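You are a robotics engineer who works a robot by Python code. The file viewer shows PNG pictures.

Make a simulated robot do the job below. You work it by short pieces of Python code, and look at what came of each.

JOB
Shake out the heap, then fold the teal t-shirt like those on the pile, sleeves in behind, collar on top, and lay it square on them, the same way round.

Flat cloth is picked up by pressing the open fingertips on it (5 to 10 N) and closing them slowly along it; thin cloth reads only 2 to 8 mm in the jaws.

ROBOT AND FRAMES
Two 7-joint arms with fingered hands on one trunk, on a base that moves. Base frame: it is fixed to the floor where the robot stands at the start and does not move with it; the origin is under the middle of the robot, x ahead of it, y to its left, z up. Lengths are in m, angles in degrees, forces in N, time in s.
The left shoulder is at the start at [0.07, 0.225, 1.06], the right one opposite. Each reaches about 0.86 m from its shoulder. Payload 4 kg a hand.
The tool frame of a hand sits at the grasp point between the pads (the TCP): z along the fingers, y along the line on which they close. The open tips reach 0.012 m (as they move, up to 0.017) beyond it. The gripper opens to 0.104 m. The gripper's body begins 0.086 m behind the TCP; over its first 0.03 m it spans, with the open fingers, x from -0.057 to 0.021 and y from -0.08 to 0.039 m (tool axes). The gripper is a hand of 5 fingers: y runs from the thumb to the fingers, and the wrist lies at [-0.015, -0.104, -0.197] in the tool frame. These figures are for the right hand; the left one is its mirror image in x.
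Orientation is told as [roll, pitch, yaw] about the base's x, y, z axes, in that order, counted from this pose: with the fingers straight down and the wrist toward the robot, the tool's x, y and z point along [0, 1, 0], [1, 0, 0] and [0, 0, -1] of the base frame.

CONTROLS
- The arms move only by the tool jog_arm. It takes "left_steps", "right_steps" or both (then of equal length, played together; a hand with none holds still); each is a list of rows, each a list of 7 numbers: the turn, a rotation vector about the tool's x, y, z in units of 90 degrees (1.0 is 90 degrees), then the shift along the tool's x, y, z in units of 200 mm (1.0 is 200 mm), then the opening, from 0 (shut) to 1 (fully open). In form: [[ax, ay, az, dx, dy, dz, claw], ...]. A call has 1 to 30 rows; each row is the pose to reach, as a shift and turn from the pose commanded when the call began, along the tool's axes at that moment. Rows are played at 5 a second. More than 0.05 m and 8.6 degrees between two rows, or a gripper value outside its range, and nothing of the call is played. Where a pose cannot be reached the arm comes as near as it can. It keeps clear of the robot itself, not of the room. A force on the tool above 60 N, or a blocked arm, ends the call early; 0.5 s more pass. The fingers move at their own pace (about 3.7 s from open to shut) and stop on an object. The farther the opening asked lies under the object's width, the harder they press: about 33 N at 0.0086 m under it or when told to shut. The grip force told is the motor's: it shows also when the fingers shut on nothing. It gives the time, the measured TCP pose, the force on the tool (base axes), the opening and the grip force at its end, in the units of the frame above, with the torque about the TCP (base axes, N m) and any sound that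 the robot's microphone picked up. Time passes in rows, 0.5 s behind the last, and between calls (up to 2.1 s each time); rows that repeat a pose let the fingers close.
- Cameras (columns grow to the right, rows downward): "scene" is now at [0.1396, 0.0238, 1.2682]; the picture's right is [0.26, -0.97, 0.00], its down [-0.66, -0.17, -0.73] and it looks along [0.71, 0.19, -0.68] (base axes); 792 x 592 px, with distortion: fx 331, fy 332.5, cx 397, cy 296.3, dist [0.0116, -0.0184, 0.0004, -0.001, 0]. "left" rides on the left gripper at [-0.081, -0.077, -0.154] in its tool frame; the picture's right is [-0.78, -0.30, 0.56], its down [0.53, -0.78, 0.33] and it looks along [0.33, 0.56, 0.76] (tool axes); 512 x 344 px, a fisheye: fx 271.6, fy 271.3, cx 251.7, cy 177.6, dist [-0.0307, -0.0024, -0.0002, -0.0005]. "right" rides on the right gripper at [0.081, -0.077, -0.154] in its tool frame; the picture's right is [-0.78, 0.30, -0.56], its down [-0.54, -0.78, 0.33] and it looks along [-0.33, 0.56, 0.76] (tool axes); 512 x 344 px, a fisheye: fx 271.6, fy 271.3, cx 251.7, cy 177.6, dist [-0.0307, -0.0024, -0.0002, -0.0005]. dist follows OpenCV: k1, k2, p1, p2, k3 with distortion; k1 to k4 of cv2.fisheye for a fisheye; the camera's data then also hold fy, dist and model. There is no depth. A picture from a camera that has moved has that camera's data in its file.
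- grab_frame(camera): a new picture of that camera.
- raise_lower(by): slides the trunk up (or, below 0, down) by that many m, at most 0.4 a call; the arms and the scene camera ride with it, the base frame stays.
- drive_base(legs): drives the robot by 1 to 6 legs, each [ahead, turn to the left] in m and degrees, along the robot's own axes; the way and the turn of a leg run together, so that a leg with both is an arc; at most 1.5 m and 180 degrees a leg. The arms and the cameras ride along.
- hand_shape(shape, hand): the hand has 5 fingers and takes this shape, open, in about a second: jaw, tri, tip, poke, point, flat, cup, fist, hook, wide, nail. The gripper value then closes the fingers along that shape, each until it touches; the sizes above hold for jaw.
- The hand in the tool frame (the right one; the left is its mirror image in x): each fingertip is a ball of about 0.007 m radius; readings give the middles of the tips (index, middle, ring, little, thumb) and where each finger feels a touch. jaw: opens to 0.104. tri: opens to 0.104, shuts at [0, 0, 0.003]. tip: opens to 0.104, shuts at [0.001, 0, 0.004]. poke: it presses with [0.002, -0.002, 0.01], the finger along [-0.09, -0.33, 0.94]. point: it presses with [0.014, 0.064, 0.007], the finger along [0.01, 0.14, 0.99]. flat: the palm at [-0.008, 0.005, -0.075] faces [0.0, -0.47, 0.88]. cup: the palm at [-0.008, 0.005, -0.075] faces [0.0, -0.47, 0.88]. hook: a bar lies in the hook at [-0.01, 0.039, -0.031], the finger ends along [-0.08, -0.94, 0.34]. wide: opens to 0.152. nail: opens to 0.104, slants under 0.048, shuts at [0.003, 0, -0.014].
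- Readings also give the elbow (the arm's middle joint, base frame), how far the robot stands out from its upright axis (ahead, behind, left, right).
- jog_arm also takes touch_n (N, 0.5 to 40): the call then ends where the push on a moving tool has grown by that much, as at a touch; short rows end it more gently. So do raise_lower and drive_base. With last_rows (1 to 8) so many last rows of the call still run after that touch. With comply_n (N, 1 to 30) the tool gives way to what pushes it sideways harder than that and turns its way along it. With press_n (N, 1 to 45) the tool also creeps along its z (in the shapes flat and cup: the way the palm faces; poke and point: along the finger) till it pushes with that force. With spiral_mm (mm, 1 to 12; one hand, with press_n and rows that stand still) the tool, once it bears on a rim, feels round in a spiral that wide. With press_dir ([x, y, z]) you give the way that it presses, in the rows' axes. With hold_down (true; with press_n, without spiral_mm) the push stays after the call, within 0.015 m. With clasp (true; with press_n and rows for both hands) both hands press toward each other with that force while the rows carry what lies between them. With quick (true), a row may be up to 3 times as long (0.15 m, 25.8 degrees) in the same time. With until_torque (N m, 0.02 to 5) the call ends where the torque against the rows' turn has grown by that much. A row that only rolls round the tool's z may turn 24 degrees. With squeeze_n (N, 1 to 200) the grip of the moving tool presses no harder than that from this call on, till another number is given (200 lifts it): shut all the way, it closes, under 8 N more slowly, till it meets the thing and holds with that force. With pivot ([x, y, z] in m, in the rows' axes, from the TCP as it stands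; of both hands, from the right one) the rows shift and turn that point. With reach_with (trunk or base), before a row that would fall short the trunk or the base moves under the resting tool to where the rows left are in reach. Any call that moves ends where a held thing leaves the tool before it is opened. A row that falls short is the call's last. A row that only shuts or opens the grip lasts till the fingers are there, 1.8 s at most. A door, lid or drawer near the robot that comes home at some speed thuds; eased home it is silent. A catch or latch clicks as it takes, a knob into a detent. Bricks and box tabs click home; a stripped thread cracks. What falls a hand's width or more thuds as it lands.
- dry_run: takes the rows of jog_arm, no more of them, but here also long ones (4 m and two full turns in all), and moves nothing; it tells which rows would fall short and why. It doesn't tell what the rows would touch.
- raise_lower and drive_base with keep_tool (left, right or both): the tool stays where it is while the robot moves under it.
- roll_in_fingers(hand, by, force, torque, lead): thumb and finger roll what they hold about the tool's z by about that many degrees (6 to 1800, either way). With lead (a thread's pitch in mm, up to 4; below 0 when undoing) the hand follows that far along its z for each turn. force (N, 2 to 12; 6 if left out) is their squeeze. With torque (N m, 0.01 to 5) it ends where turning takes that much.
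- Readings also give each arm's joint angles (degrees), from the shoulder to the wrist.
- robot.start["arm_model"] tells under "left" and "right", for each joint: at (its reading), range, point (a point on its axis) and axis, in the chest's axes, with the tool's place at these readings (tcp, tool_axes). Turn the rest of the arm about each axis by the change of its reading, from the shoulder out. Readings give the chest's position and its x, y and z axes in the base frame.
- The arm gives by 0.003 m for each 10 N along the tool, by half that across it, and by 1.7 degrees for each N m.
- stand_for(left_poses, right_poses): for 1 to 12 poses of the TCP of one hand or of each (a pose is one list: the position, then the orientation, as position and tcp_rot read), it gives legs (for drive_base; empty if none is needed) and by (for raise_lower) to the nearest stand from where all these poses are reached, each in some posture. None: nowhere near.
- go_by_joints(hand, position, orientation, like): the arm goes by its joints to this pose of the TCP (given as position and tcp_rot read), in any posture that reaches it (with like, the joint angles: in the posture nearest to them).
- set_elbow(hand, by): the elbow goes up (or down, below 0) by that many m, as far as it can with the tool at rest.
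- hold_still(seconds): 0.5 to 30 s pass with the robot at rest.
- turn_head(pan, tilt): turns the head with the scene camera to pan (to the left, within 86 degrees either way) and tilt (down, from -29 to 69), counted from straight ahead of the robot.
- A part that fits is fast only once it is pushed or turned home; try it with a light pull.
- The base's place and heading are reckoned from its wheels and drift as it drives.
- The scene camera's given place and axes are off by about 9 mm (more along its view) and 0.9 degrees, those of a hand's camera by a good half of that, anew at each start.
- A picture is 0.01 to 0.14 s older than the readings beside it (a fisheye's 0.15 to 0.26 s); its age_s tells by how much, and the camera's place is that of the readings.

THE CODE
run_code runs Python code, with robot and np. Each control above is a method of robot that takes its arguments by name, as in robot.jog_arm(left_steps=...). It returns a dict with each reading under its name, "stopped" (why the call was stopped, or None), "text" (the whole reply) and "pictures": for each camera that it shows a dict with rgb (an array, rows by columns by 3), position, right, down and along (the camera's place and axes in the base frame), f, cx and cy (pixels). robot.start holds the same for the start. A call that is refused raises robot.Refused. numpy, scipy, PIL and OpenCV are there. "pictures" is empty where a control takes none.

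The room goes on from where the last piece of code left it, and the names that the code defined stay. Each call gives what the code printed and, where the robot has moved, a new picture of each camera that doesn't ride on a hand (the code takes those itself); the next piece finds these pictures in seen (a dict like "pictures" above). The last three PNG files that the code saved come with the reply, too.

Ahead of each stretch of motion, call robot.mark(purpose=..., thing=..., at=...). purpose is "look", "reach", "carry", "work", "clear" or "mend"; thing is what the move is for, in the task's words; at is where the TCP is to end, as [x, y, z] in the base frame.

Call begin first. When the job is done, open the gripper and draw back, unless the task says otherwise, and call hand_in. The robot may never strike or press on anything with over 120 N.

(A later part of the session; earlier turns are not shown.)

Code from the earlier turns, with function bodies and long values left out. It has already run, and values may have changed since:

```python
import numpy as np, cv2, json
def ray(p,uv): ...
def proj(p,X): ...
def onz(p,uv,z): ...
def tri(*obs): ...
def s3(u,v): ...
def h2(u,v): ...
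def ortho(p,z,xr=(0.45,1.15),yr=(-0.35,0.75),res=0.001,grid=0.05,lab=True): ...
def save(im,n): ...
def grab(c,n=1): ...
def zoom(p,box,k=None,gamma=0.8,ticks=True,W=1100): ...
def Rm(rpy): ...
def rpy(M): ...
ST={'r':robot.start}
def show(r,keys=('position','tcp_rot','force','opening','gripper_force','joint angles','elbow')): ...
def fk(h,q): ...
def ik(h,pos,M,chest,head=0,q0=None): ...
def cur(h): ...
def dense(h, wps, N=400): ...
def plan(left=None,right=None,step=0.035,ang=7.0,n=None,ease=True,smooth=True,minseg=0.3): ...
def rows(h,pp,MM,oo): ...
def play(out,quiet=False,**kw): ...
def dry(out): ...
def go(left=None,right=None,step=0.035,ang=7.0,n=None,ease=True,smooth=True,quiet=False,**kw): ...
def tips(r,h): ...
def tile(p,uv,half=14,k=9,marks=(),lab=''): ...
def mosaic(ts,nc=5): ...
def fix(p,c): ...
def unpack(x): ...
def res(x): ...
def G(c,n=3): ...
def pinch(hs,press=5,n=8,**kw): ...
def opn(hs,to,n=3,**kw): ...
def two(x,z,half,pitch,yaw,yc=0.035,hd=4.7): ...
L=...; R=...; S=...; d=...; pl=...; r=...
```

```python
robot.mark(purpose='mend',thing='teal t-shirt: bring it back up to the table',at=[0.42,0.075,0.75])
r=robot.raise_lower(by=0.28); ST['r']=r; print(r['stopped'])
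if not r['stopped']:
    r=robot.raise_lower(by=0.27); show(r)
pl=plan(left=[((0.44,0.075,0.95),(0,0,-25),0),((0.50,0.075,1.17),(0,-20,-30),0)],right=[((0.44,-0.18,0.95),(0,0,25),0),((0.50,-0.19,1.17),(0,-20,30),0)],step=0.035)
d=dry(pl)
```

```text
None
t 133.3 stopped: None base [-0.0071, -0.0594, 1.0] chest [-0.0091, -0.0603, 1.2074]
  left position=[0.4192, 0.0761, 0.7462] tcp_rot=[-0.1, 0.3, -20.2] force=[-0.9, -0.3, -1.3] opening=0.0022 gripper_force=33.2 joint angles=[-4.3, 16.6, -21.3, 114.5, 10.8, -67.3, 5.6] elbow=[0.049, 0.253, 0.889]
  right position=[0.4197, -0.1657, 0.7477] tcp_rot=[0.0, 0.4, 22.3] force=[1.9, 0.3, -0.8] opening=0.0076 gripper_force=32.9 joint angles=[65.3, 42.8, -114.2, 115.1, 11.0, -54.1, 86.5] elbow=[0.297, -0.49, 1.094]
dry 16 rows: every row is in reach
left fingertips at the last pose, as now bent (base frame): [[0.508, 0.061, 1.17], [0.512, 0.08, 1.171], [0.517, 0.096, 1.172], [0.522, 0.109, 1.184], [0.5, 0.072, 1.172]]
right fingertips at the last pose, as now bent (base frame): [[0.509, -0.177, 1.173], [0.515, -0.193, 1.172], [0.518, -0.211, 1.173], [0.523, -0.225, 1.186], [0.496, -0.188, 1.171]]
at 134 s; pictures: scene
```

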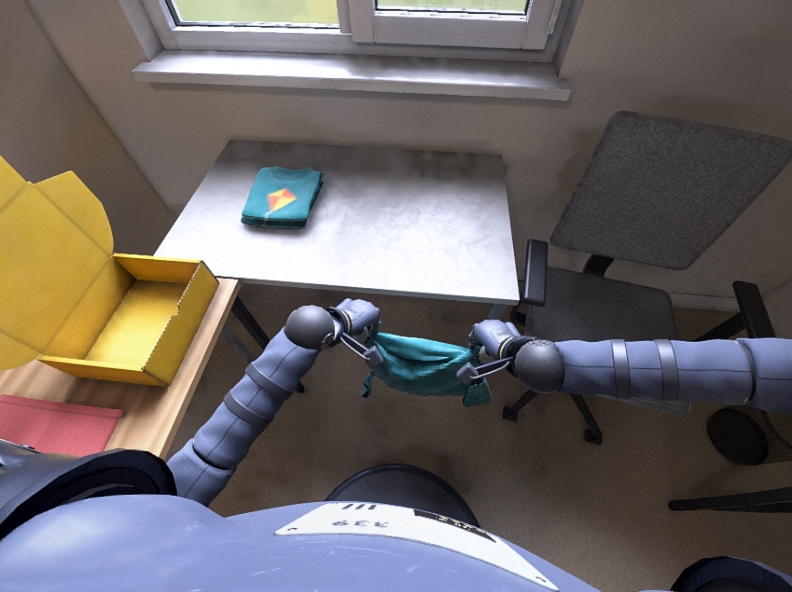

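```python
robot.mark(purpose='mend',thing='teal t-shirt: bring it back over the table',at=[0.5,0.075,1.17])
r=play(pl)
S=G('scene',3);R=G('right',3);L=G('left',3)
save(zoom(R,(0,0,360,344),2,gamma=0.6),'r.png');save(zoom(L,(150,0,512,344),2,gamma=0.6),'l.png');save(zoom(S,(250,60,650,360),3,gamma=0.55),'s.png')
```

```text
t 137.2 stopped: None base [-0.0072, -0.0594, 1.0] chest [-0.0091, -0.0602, 1.2068]
  left position=[0.4996, 0.0735, 1.1706] tcp_rot=[0.0, -19.7, -30.0] force=[-1.3, -1.6, -2.5] opening=0.0022 gripper_force=32.4 joint angles=[55.4, 27.5, -18.6, 125.6, 51.7, -100.2, 22.1] elbow=[0.307, 0.318, 1.055]
  right position=[0.4992, -0.1904, 1.1714] tcp_rot=[-0.1, -20.0, 29.7] force=[0.2, 1.1, 0.0] opening=0.0052 gripper_force=32.6 joint angles=[113.2, 61.9, -92.5, 127.7, 69.9, -54.5, 49.1] elbow=[0.23, -0.562, 1.274]
at 139 s; pictures: scene, r.png, l.png, s.png
```

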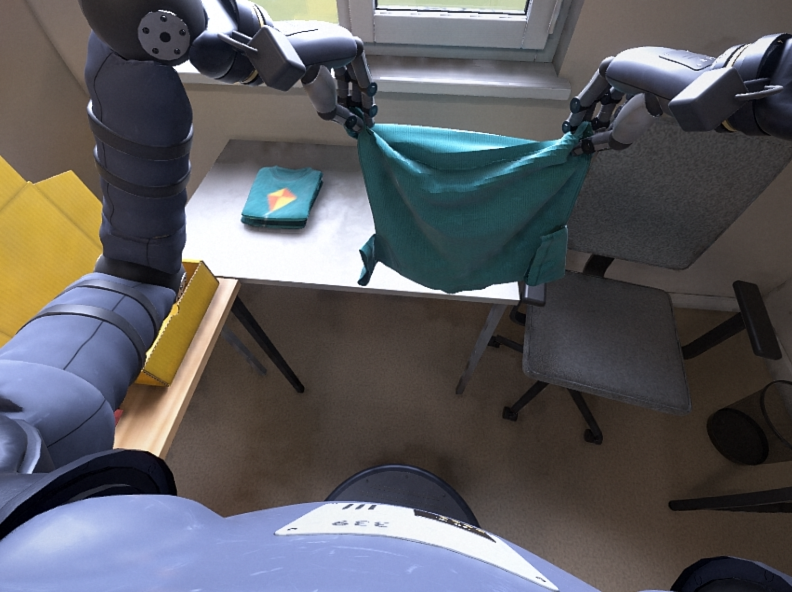

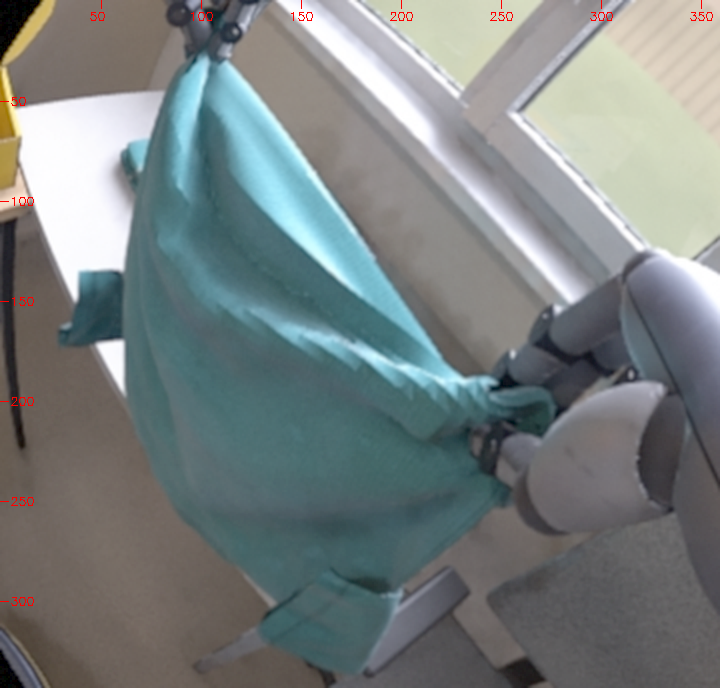

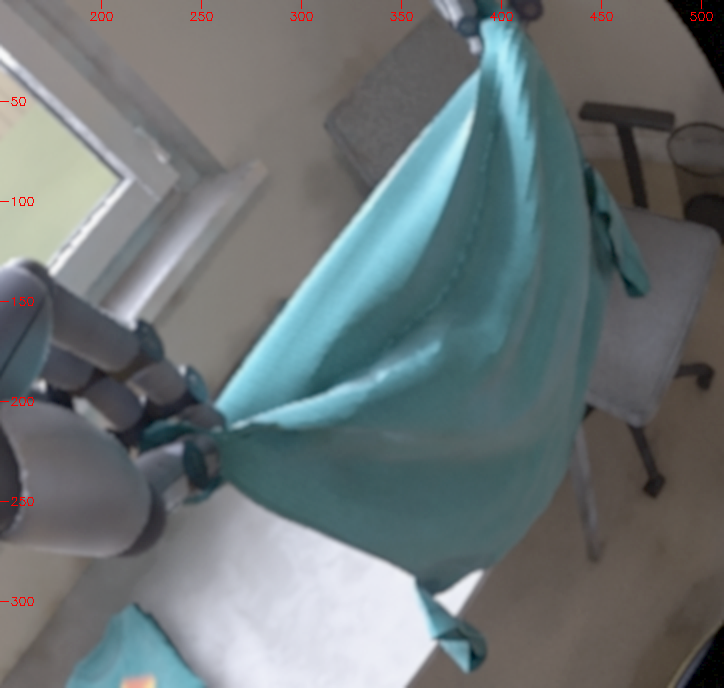

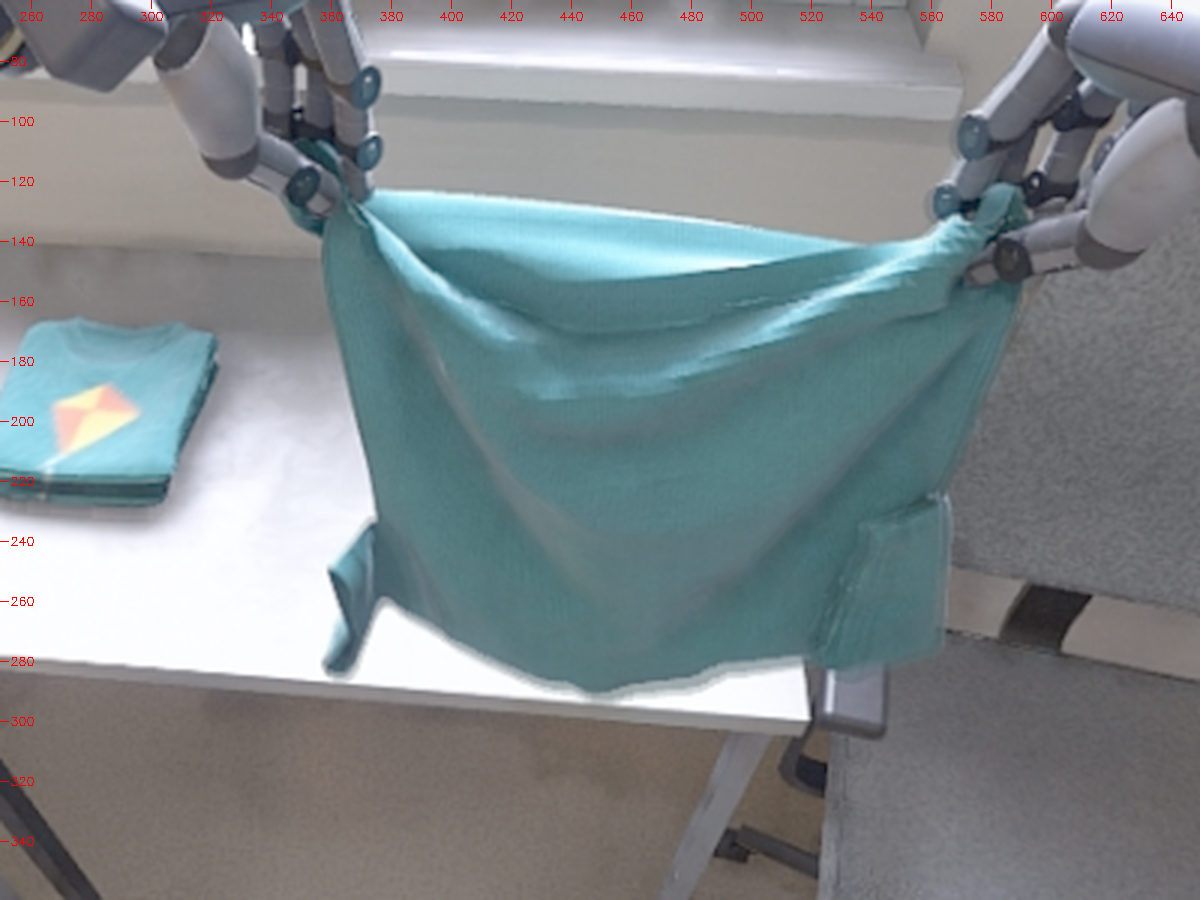

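```python
print('L sleeve tip',tri((S,(362,284)),(L,(385,335)),(R,(32,171))))
print('L armpit',tri((S,(374,234)),(L,(358,288))))
print('R armpit',tri((S,(564,224)),(R,(199,295))))
print('R sleeve',tri((S,(521,281)),(R,(130,317))))
for x in (0.48,0.52,0.56):
    d=ray(S,(448,291)); print((S['position']+d*(x-S['position'][0])/d[0]).round(3))
robot.mark(purpose='mend',thing='teal t-shirt: bring it back over the table',at=[0.79,0.135,1.17])
r=robot.drive_base(legs=[[0.125,26],[0.125,-27],[0.045,0]]); show(r)
S=G('scene',3)
save(zoom(S,(250,60,650,360),3,gamma=0.55),'s.png')
```

```text
L sleeve tip (array([0.4625, 0.087 , 0.8864]), array([0.0027, 0.0042, 0.0019]))
L armpit (array([0.4935, 0.0599, 0.9952]), array([0.0016, 0.0016]))
R armpit (array([ 0.508 , -0.221 ,  1.0523]), array([0.0006, 0.0006]))
R sleeve (array([ 0.4676, -0.1939,  0.9547]), array([0.0065, 0.0065]))
[ 0.48  -0.077  0.884]
[ 0.52  -0.08   0.827]
[ 0.56  -0.082  0.77 ]
t 142.8 stopped: None base [0.279, -0.0002, 0.3] chest [0.2829, 0.0006, 1.2068]
  left position=[0.7946, 0.125, 1.1694] tcp_rot=[0.2, -19.8, -31.0] force=[-0.8, -0.7, -1.6] opening=0.0022 gripper_force=32.6 joint angles=[55.3, 27.6, -18.7, 125.7, 51.4, -100.0, 22.1] elbow=[0.604, 0.374, 1.054]
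  right position=[0.7889, -0.1385, 1.1697] tcp_rot=[0.0, -19.9, 28.7] force=[2.9, 2.3, -0.3] opening=0.0048 gripper_force=33.1 joint angles=[113.0, 62.0, -92.4, 127.8, 69.8, -54.4, 49.0] elbow=[0.512, -0.506, 1.274]
at 144 s; pictures: scene, s.png
```

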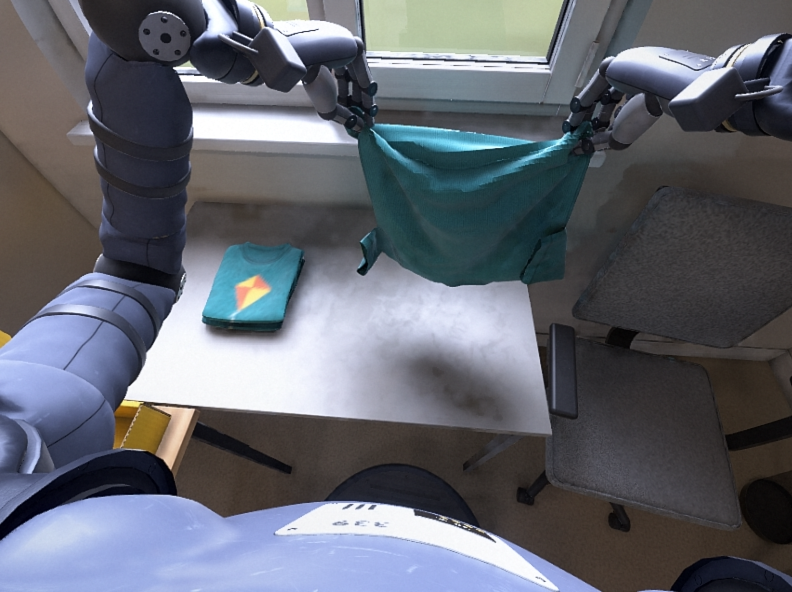

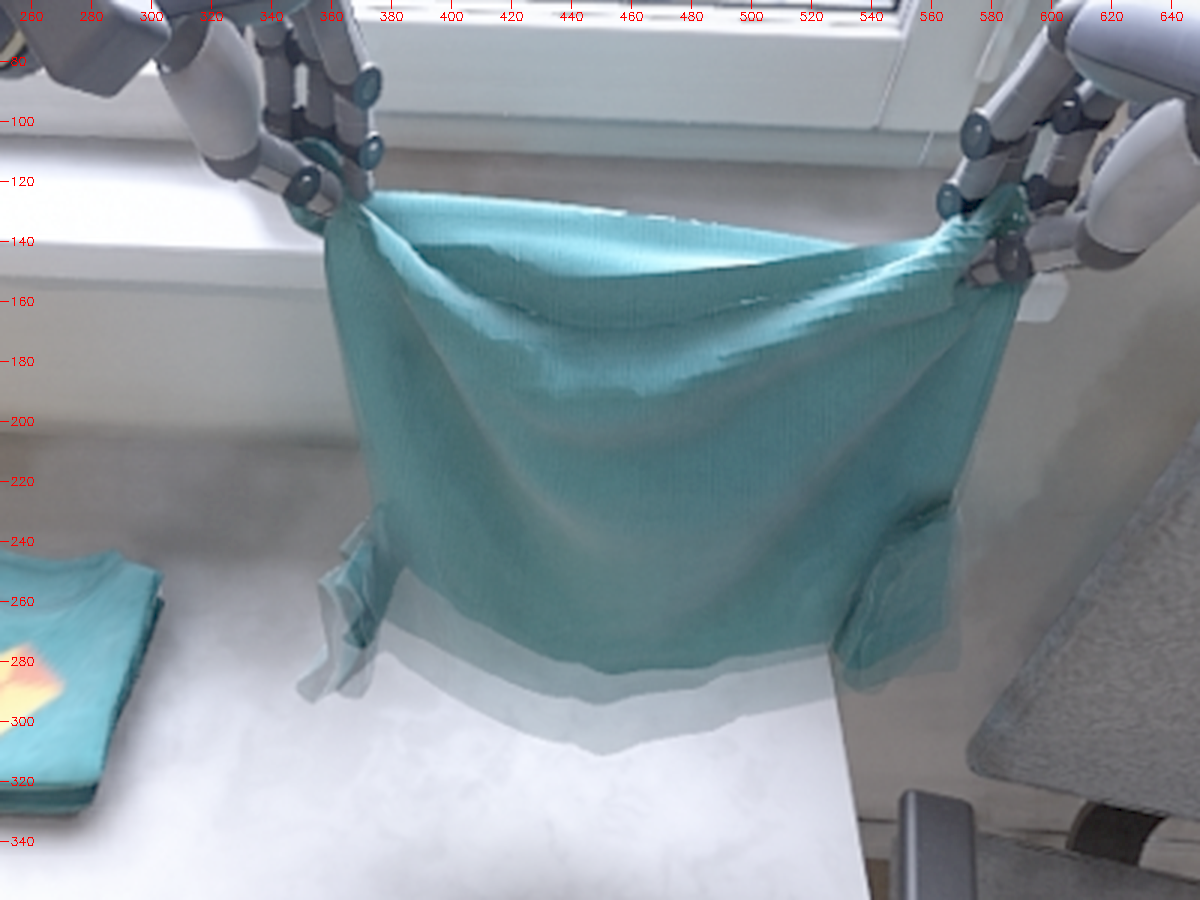

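```python
S=G('scene',1);S=G('scene',4);R=G('right',4);L=G('left',4)
save(zoom(S,(345,200,585,315),5,gamma=0.5),'s.png');save(zoom(R,(10,100,270,344),4,gamma=0.6),'r.png');save(zoom(L,(250,60,500,344),3,gamma=0.6),'l.png')
```

```text
at 147 s; pictures: s.png, r.png, l.png
```

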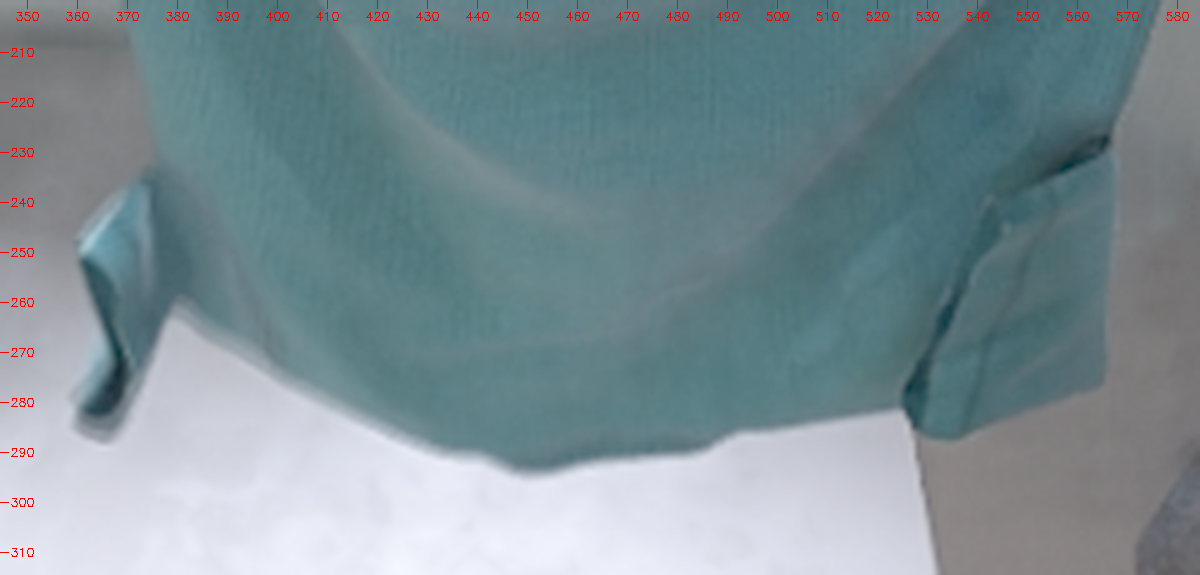

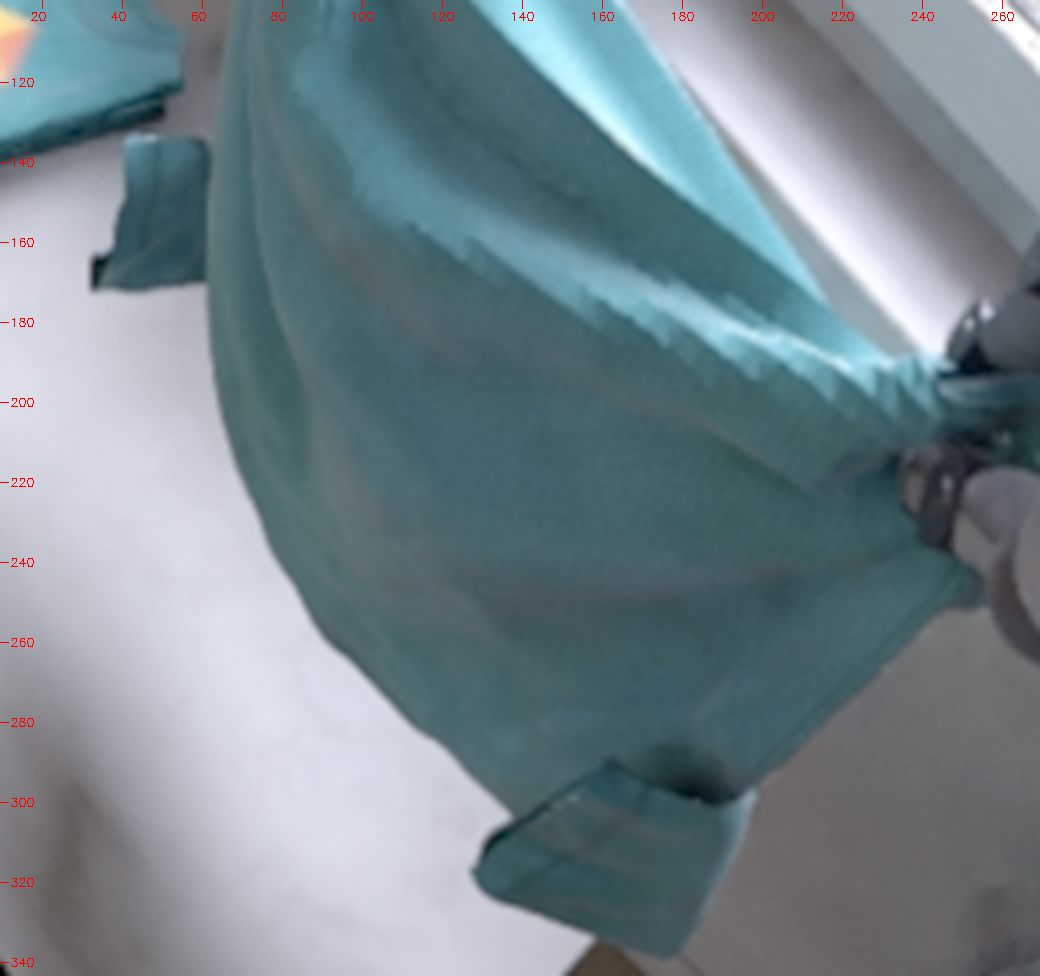

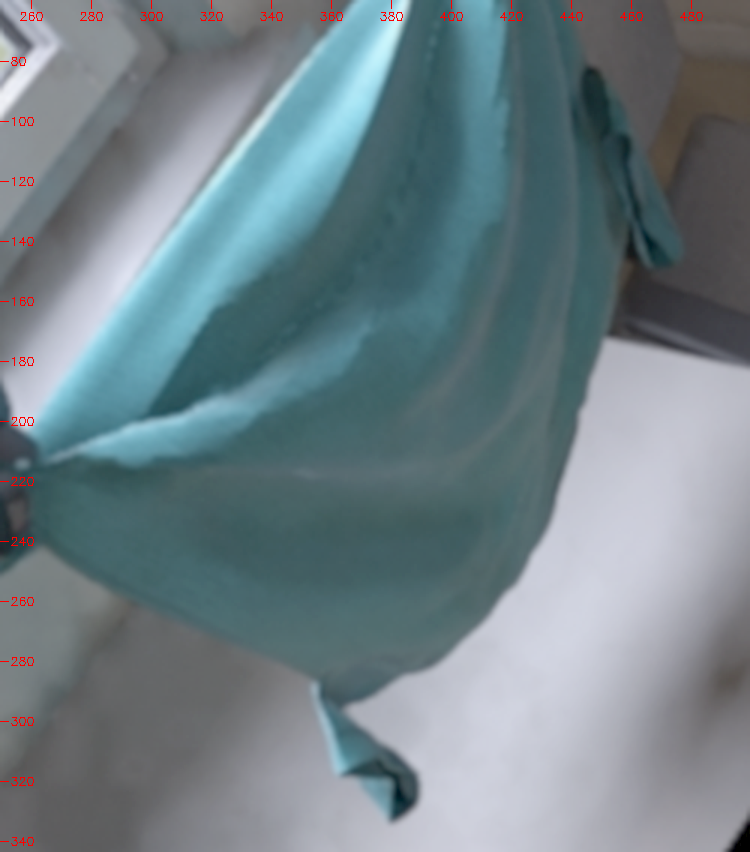

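```python
def pr(x,z,pitch,yaw,dx=0.0,dz=0.0,yc=0.035,half=0.132):
    y=yc+(x-0.75)*0.08
    return ((x+dx,y+half,z+dz),(0,pitch,-yaw),0),((x-dx,y-half,z-dz),(0,pitch,yaw),0)
W=[pr(0.72,1.17,-5,38,0,0.01),pr(0.645,1.13,3,42,-0.005,0.015),pr(0.69,1.075,0,38,-0.005,0.015),pr(0.78,1.0,-8,32,0,0.012),pr(0.88,0.90,-18,30,0.008,0.006),pr(0.975,0.81,-25,30,0.012,0)]
pl=plan(left=[w[0] for w in W],right=[w[1] for w in W],step=0.027)
d=dry(pl)
if 'every row' in d['text']:
    robot.mark(purpose='mend',thing='teal t-shirt: lay it face down on the table',at=list(W[-1][0][0]))
    r=play(pl)
    S=G('scene',3);R=G('right',3);L=G('left',3)
    save(zoom(S,(280,200,580,450),4,gamma=0.7),'s.png');save(zoom(R,(0,0,360,344),2,gamma=0.6),'r.png');save(zoom(L,(150,0,512,344),2,gamma=0.6),'l.png')
```

```text
dry 31 rows: every row is in reach
left fingertips at the last pose, as now bent (base frame): [[0.995, 0.171, 0.812], [0.998, 0.192, 0.812], [1.003, 0.207, 0.813], [1.007, 0.221, 0.824], [0.986, 0.184, 0.812]]
right fingertips at the last pose, as now bent (base frame): [[0.974, -0.068, 0.813], [0.978, -0.083, 0.812], [0.98, -0.1, 0.813], [0.985, -0.116, 0.825], [0.962, -0.077, 0.813]]
t 155.0 stopped: None base [0.2787, -0.0002, 0.3] chest [0.2812, 0.0008, 1.2076]
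  left position=[0.9884, 0.1848, 0.8113] tcp_rot=[0.1, -25.2, -30.1] force=[-0.8, -1.6, 0.5] opening=0.0022 gripper_force=33.1 joint angles=[43.8, 33.0, -54.1, 65.6, 71.7, -19.1, -20.5] elbow=[0.556, 0.393, 1.01]
  right position=[0.9639, -0.0797, 0.8104] tcp_rot=[-0.3, -24.8, 30.2] force=[1.4, 1.2, 0.5] opening=0.0044 gripper_force=33.7 joint angles=[61.7, 31.2, -91.8, 73.8, 5.3, -16.7, 72.0] elbow=[0.61, -0.377, 1.068]
at 155 s; pictures: scene, s.png, r.png, l.png
```

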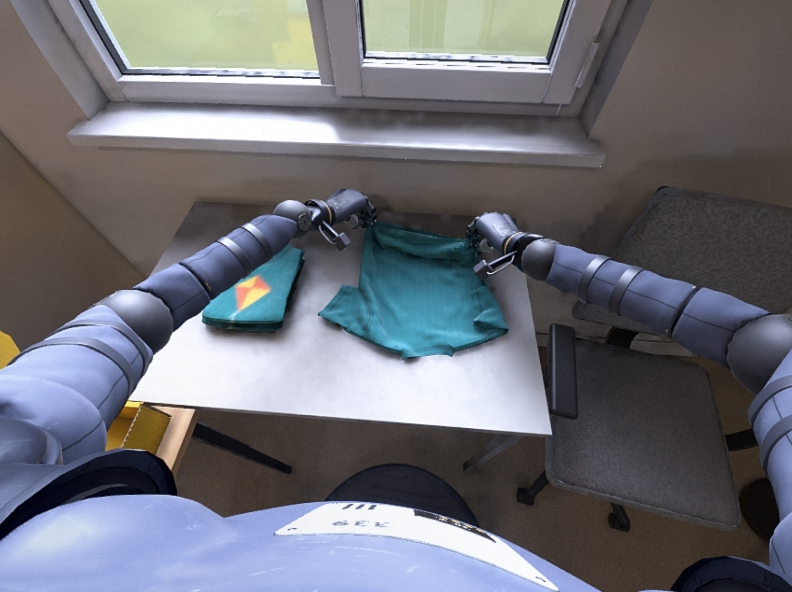

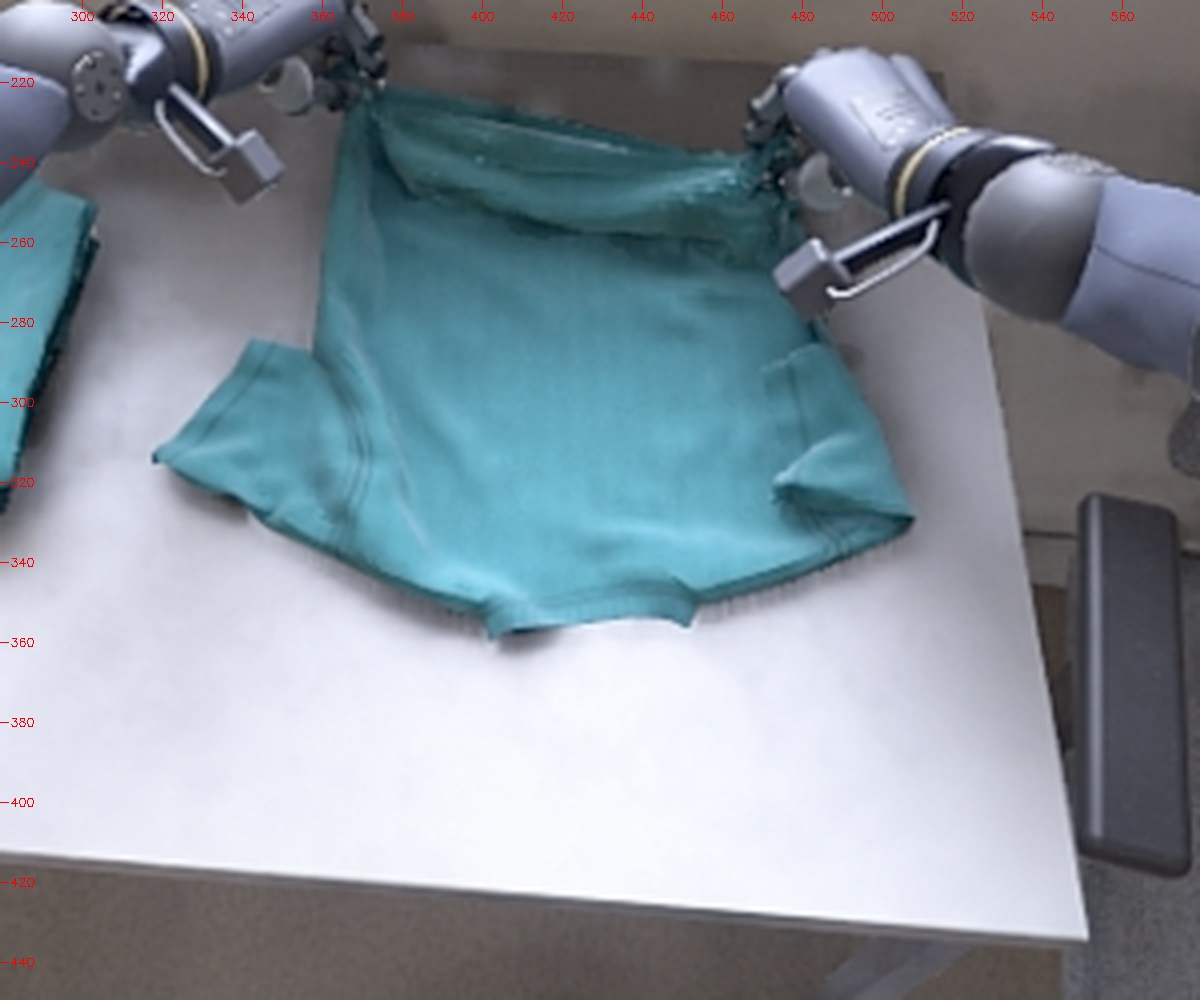

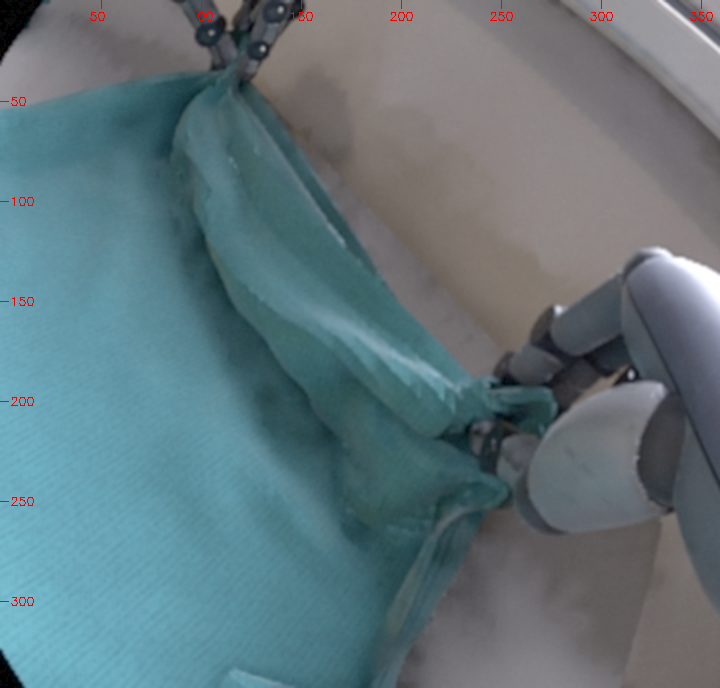

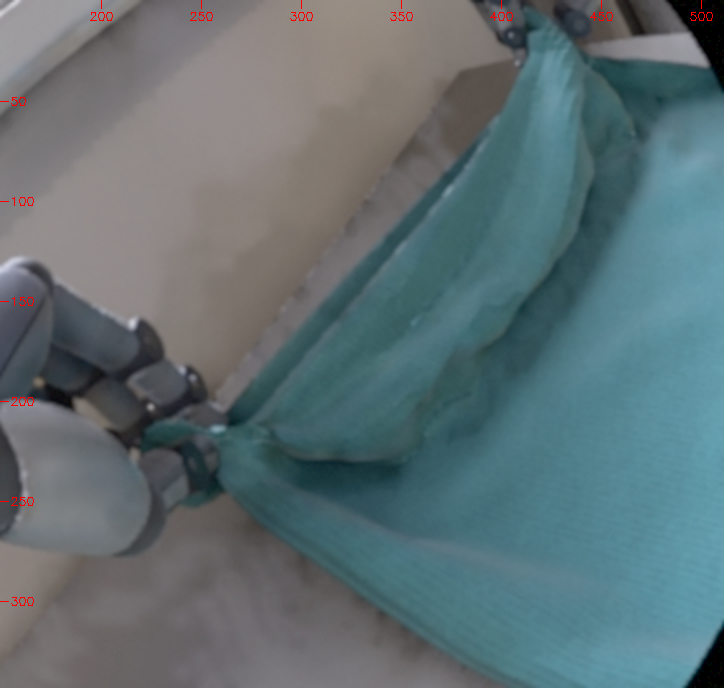

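```python
robot.mark(purpose='clear',thing='hem end of the teal t-shirt',at=[0.988,0.185,0.81])
opn(['left','right'],0.45,n=1)
robot.mark(purpose='mend',thing='shoulders of the teal t-shirt',at=[0.72,0.19,0.92])
pl=plan(left=[((0.975,0.195,0.865),(0,-24,-30),0.45),((0.85,0.205,0.93),(0,-12,-28),0.45),((0.73,0.20,0.92),(0,0,-25),0.45)],right=[((0.95,-0.09,0.865),(0,-24,30),0.45),((0.84,-0.12,0.93),(0,-12,28),0.45),((0.73,-0.14,0.92),(0,0,25),0.45)])
r=play(pl)
S=G('scene',4);R=G('right',4);L=G('left',4)
save(zoom(S,(300,200,540,380),5,gamma=0.6),'s.png');save(zoom(R,(0,0,360,344),3,gamma=0.6),'r.png');save(zoom(L,(150,0,512,344),3,gamma=0.6),'l.png')
```

```text
t 159.7 stopped: None base [0.2787, -0.0002, 0.3] chest [0.2819, 0.0009, 1.2068]
  left position=[0.7297, 0.1997, 0.9186] tcp_rot=[-0.3, -0.2, -25.0] force=[0.0, -0.7, 0.1] opening=0.047 gripper_force=0.2 joint angles=[35.7, 61.3, -47.4, 130.4, 46.8, -67.5, 35.4] elbow=[0.461, 0.509, 1.076]
  right position=[0.7295, -0.14, 0.9186] tcp_rot=[0.3, -0.1, 24.9] force=[1.2, -0.4, 0.5] opening=0.0468 gripper_force=0.2 joint angles=[92.1, 55.1, -112.2, 130.7, 41.4, -54.6, 68.8] elbow=[0.557, -0.484, 1.207]
at 160 s; pictures: scene, s.png, r.png, l.png
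```

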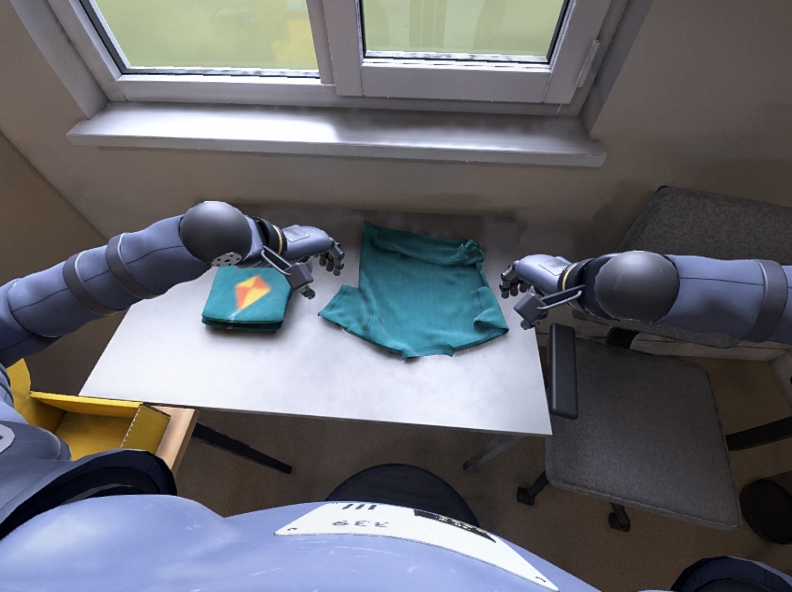

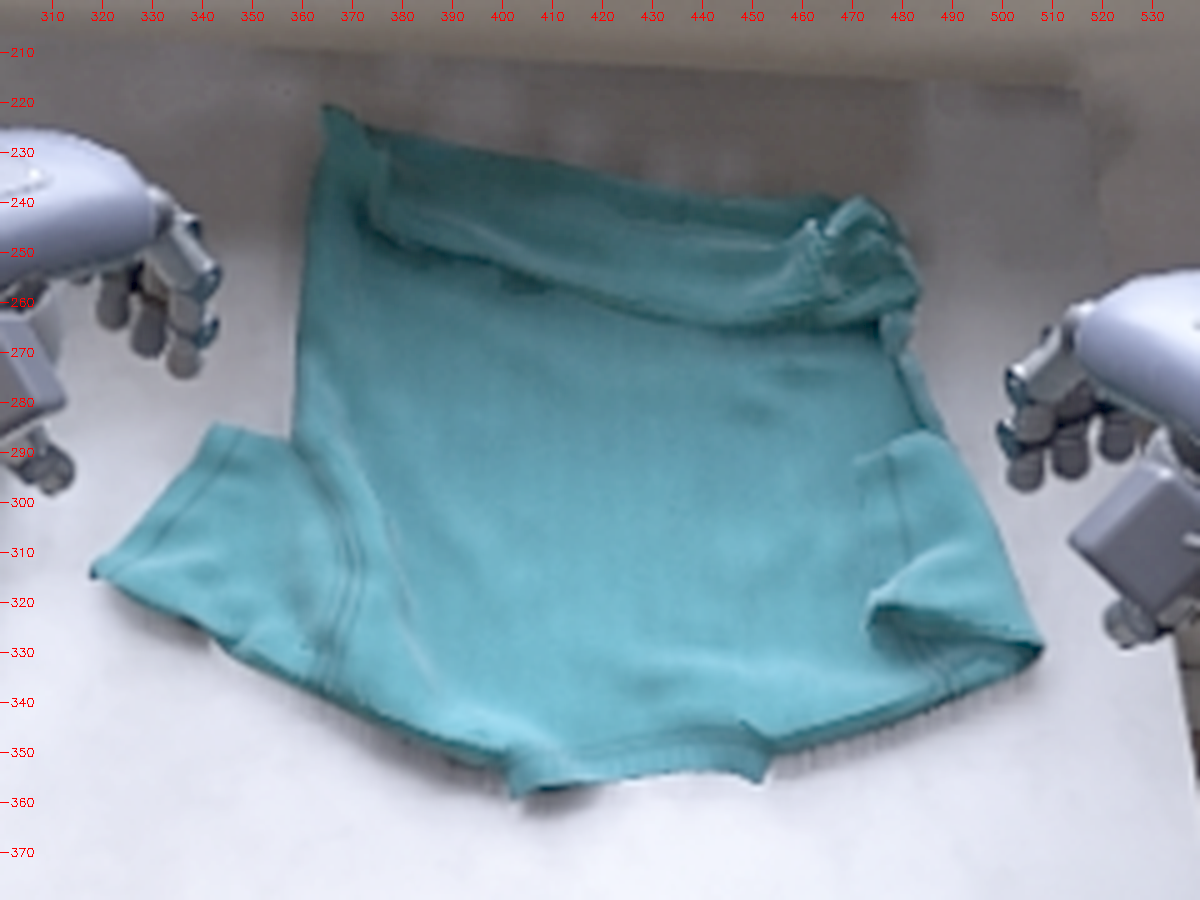

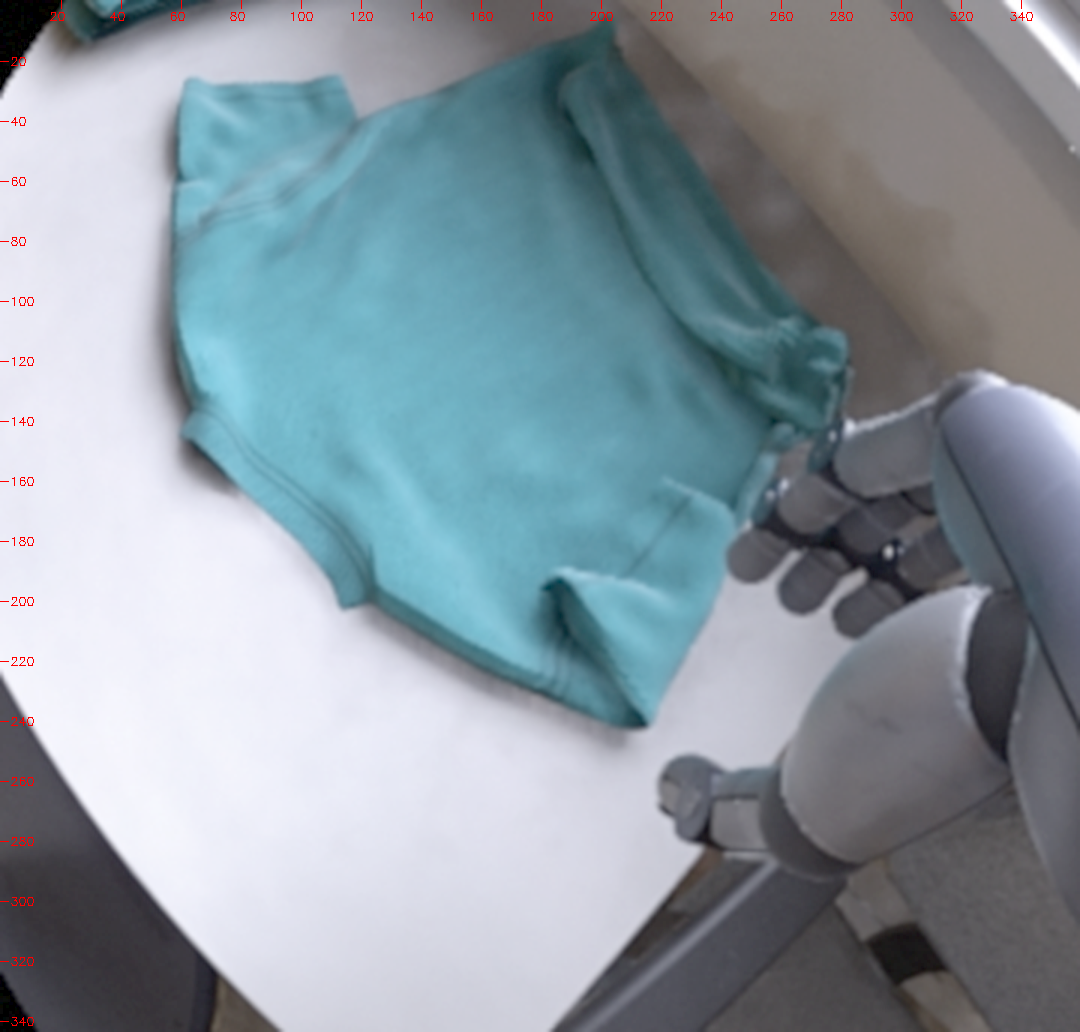

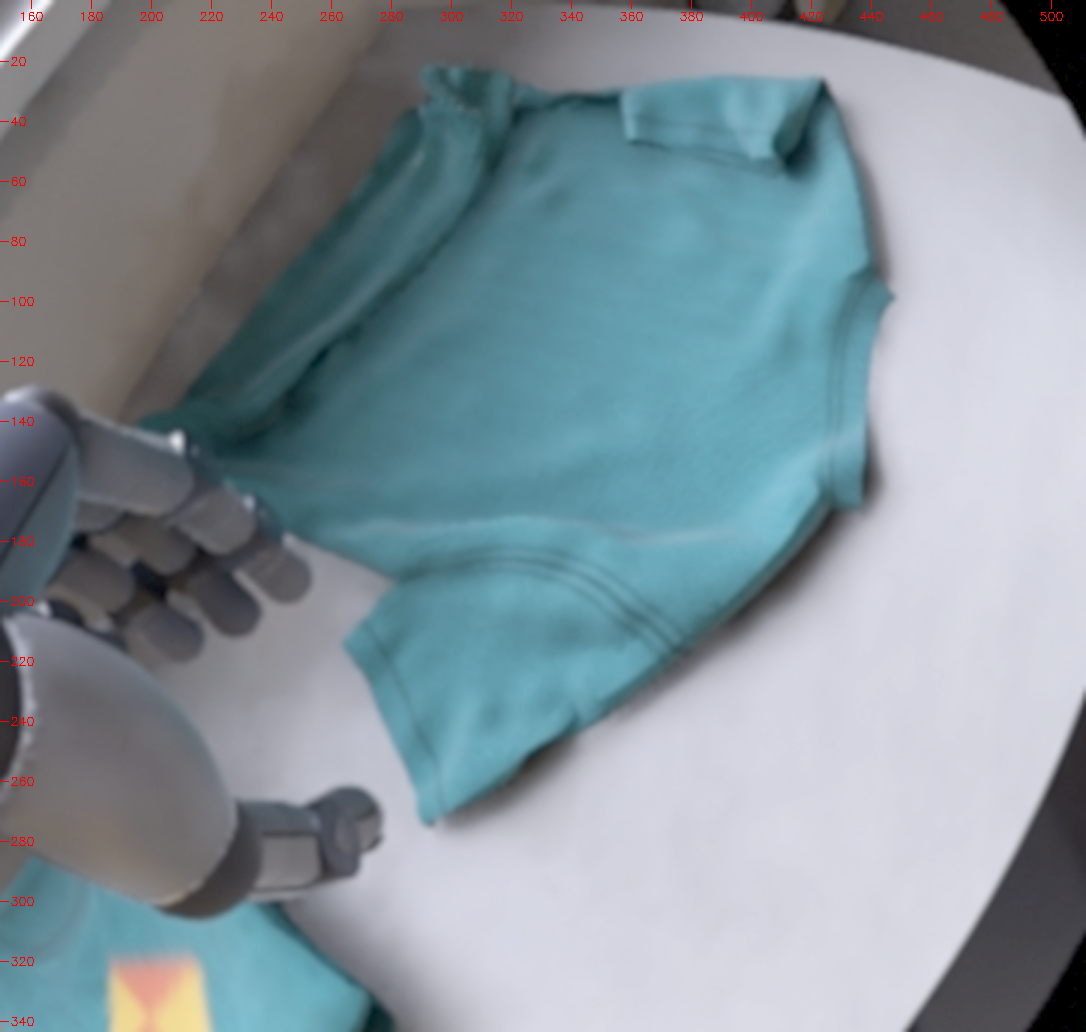

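```python
a=ortho(L,0.766,xr=(0.62,1.06),yr=(-0.2,0.3),res=0.0005,grid=0.02);b=ortho(R,0.766,xr=(0.62,1.06),yr=(-0.2,0.3),res=0.0005,grid=0.02)
save(a,'ol.png');save(b,'or.png')
print('collar L',tri((L,(437,168)),(R,(60.5,145)),(S,(402,359))),'collar R',tri((L,(448,98.5)),(R,(113.5,202)),(S,(452,356))))
print('seam L',tri((L,(376,217)),(R,(58,82)),(S,(364,338))),'seam R',tri((R,(183,229)),(S,(490,339))))
print('cuff L',tri((L,(292,274)),(R,(62,25.5)),(S,(318,314))),'cuff R',tri((L,(410,54)),(R,(182,193)),(S,(474,321))))
```

```text
collar L (array([0.672 , 0.0449, 0.764 ]), array([0.001 , 0.0009, 0.0012])) collar R (array([ 0.6969, -0.0526,  0.7618]), array([0.0006, 0.0009, 0.0012]))
seam L (array([0.7033, 0.1319, 0.7692]), array([0.0004, 0.0004, 0.0003])) seam R (array([ 0.7469, -0.1274,  0.7682]), array([0.0016, 0.0016]))
cuff L (array([0.7429, 0.2437, 0.7714]), array([0.0005, 0.0007, 0.0011])) cuff R (array([ 0.7719, -0.0905,  0.7799]), array([0.0023, 0.0015, 0.0037]))
at 160 s; pictures: ol.png, or.png
```

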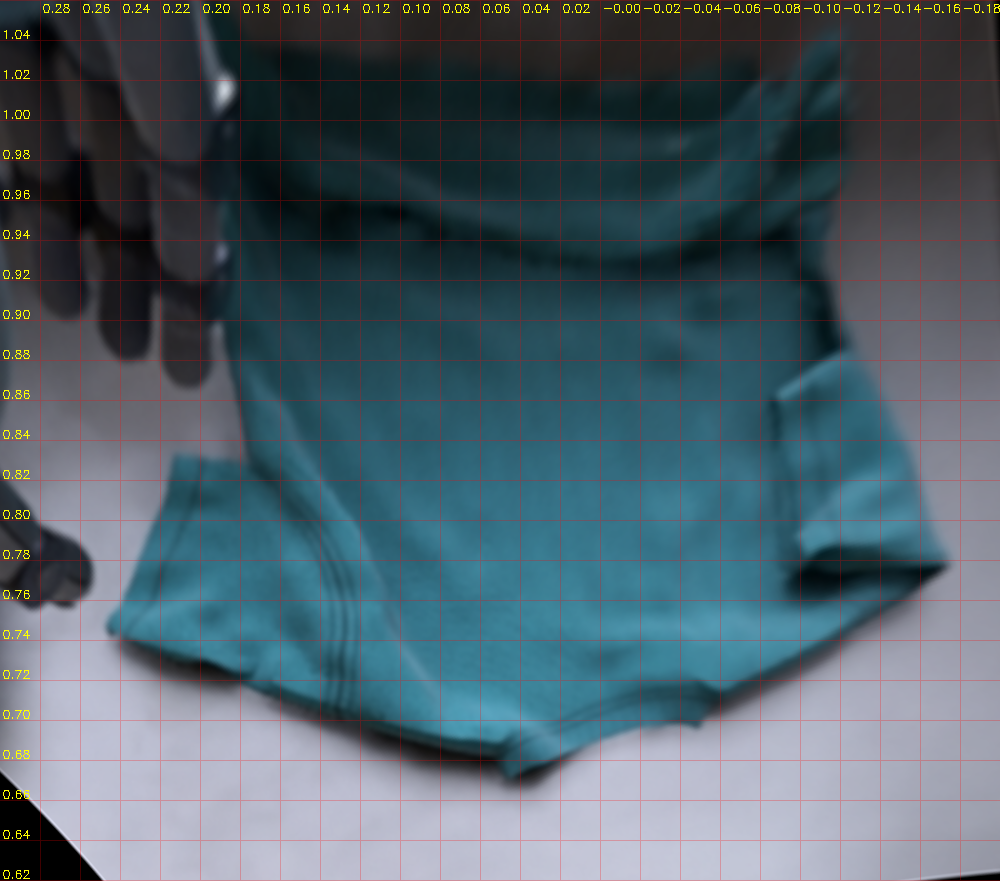

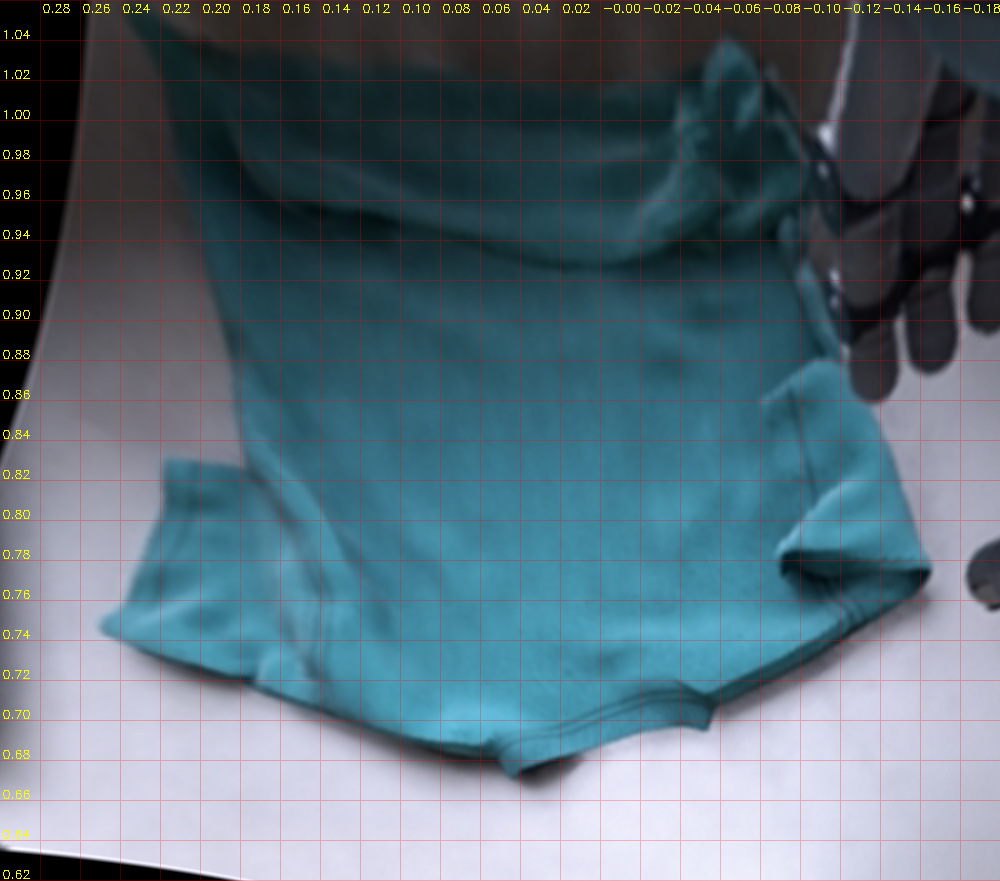

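```python
def grip2(L=None,R=None,op=0.36,zc=0.775,via=0.05,press=5,n=6,look=True):
    # L,R: (x,y,yaw)
    A={h:v for h,v in (('left',L),('right',R)) if v}
    go(**{h:[((v[0],v[1],zc+via),(0,0,v[2]),op),((v[0],v[1],zc+0.015),(0,0,v[2]),op)] for h,v in A.items()},quiet=True)
    r=go(**{h:[((v[0],v[1],zc-0.01),None,op)] for h,v in A.items()},step=0.006,ease=False,touch_n=6,quiet=True)
    if len(A)==2:
        r=robot.jog_arm(**{h+'_steps':[[0,0,0,0,0,0,op]]*2 for h in A},press_n=press+1); ST['r']=r
    for h in A: print(h,r[h+'_position'],r[h+'_force'])
    return r
robot.mark(purpose='mend',thing='shoulders of the teal t-shirt',at=[0.698,0.108,0.775])
r=grip2((0.698,0.108,-22),(0.731,-0.101,27),op=0.35)
R=G('right',2);L=G('left',2)
save(np.hstack([zoom(L,(160,120,360,310),3,gamma=0.6),zoom(R,(150,120,350,310),3,gamma=0.6)]),'a.png')
r=pinch(['left','right'],5,n=6)
R=G('right',2);L=G('left',2)
save(np.hstack([zoom(L,(160,120,360,310),3,gamma=0.6),zoom(R,(150,120,350,310),3,gamma=0.6)]),'b.png')
```

```text
left [0.6993, 0.1067, 0.7727] [-0.4, -1.9, 8.3]
right [0.7313, -0.1006, 0.773] [0.9, 1.1, 5.1]
t 167.6 stopped: None base [0.2787, -0.0002, 0.3] chest [0.28, 0.0005, 1.2066]
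  left position=[0.6985, 0.1066, 0.7728] tcp_rot=[-0.1, -0.4, -22.0] force=[0.8, -0.7, 4.9] opening=0.0064 gripper_force=33.1 joint angles=[23.3, 42.1, -61.7, 119.8, 13.2, -64.8, 47.8] elbow=[0.46, 0.434, 0.975]
  right position=[0.7309, -0.1007, 0.7724] tcp_rot=[0.2, -0.6, 27.3] force=[2.0, 2.3, 4.7] opening=0.005 gripper_force=33.1 joint angles=[70.9, 42.3, -114.6, 114.0, 16.9, -48.3, 79.8] elbow=[0.592, -0.432, 1.115]
at 168 s; pictures: scene, a.png, b.png
```

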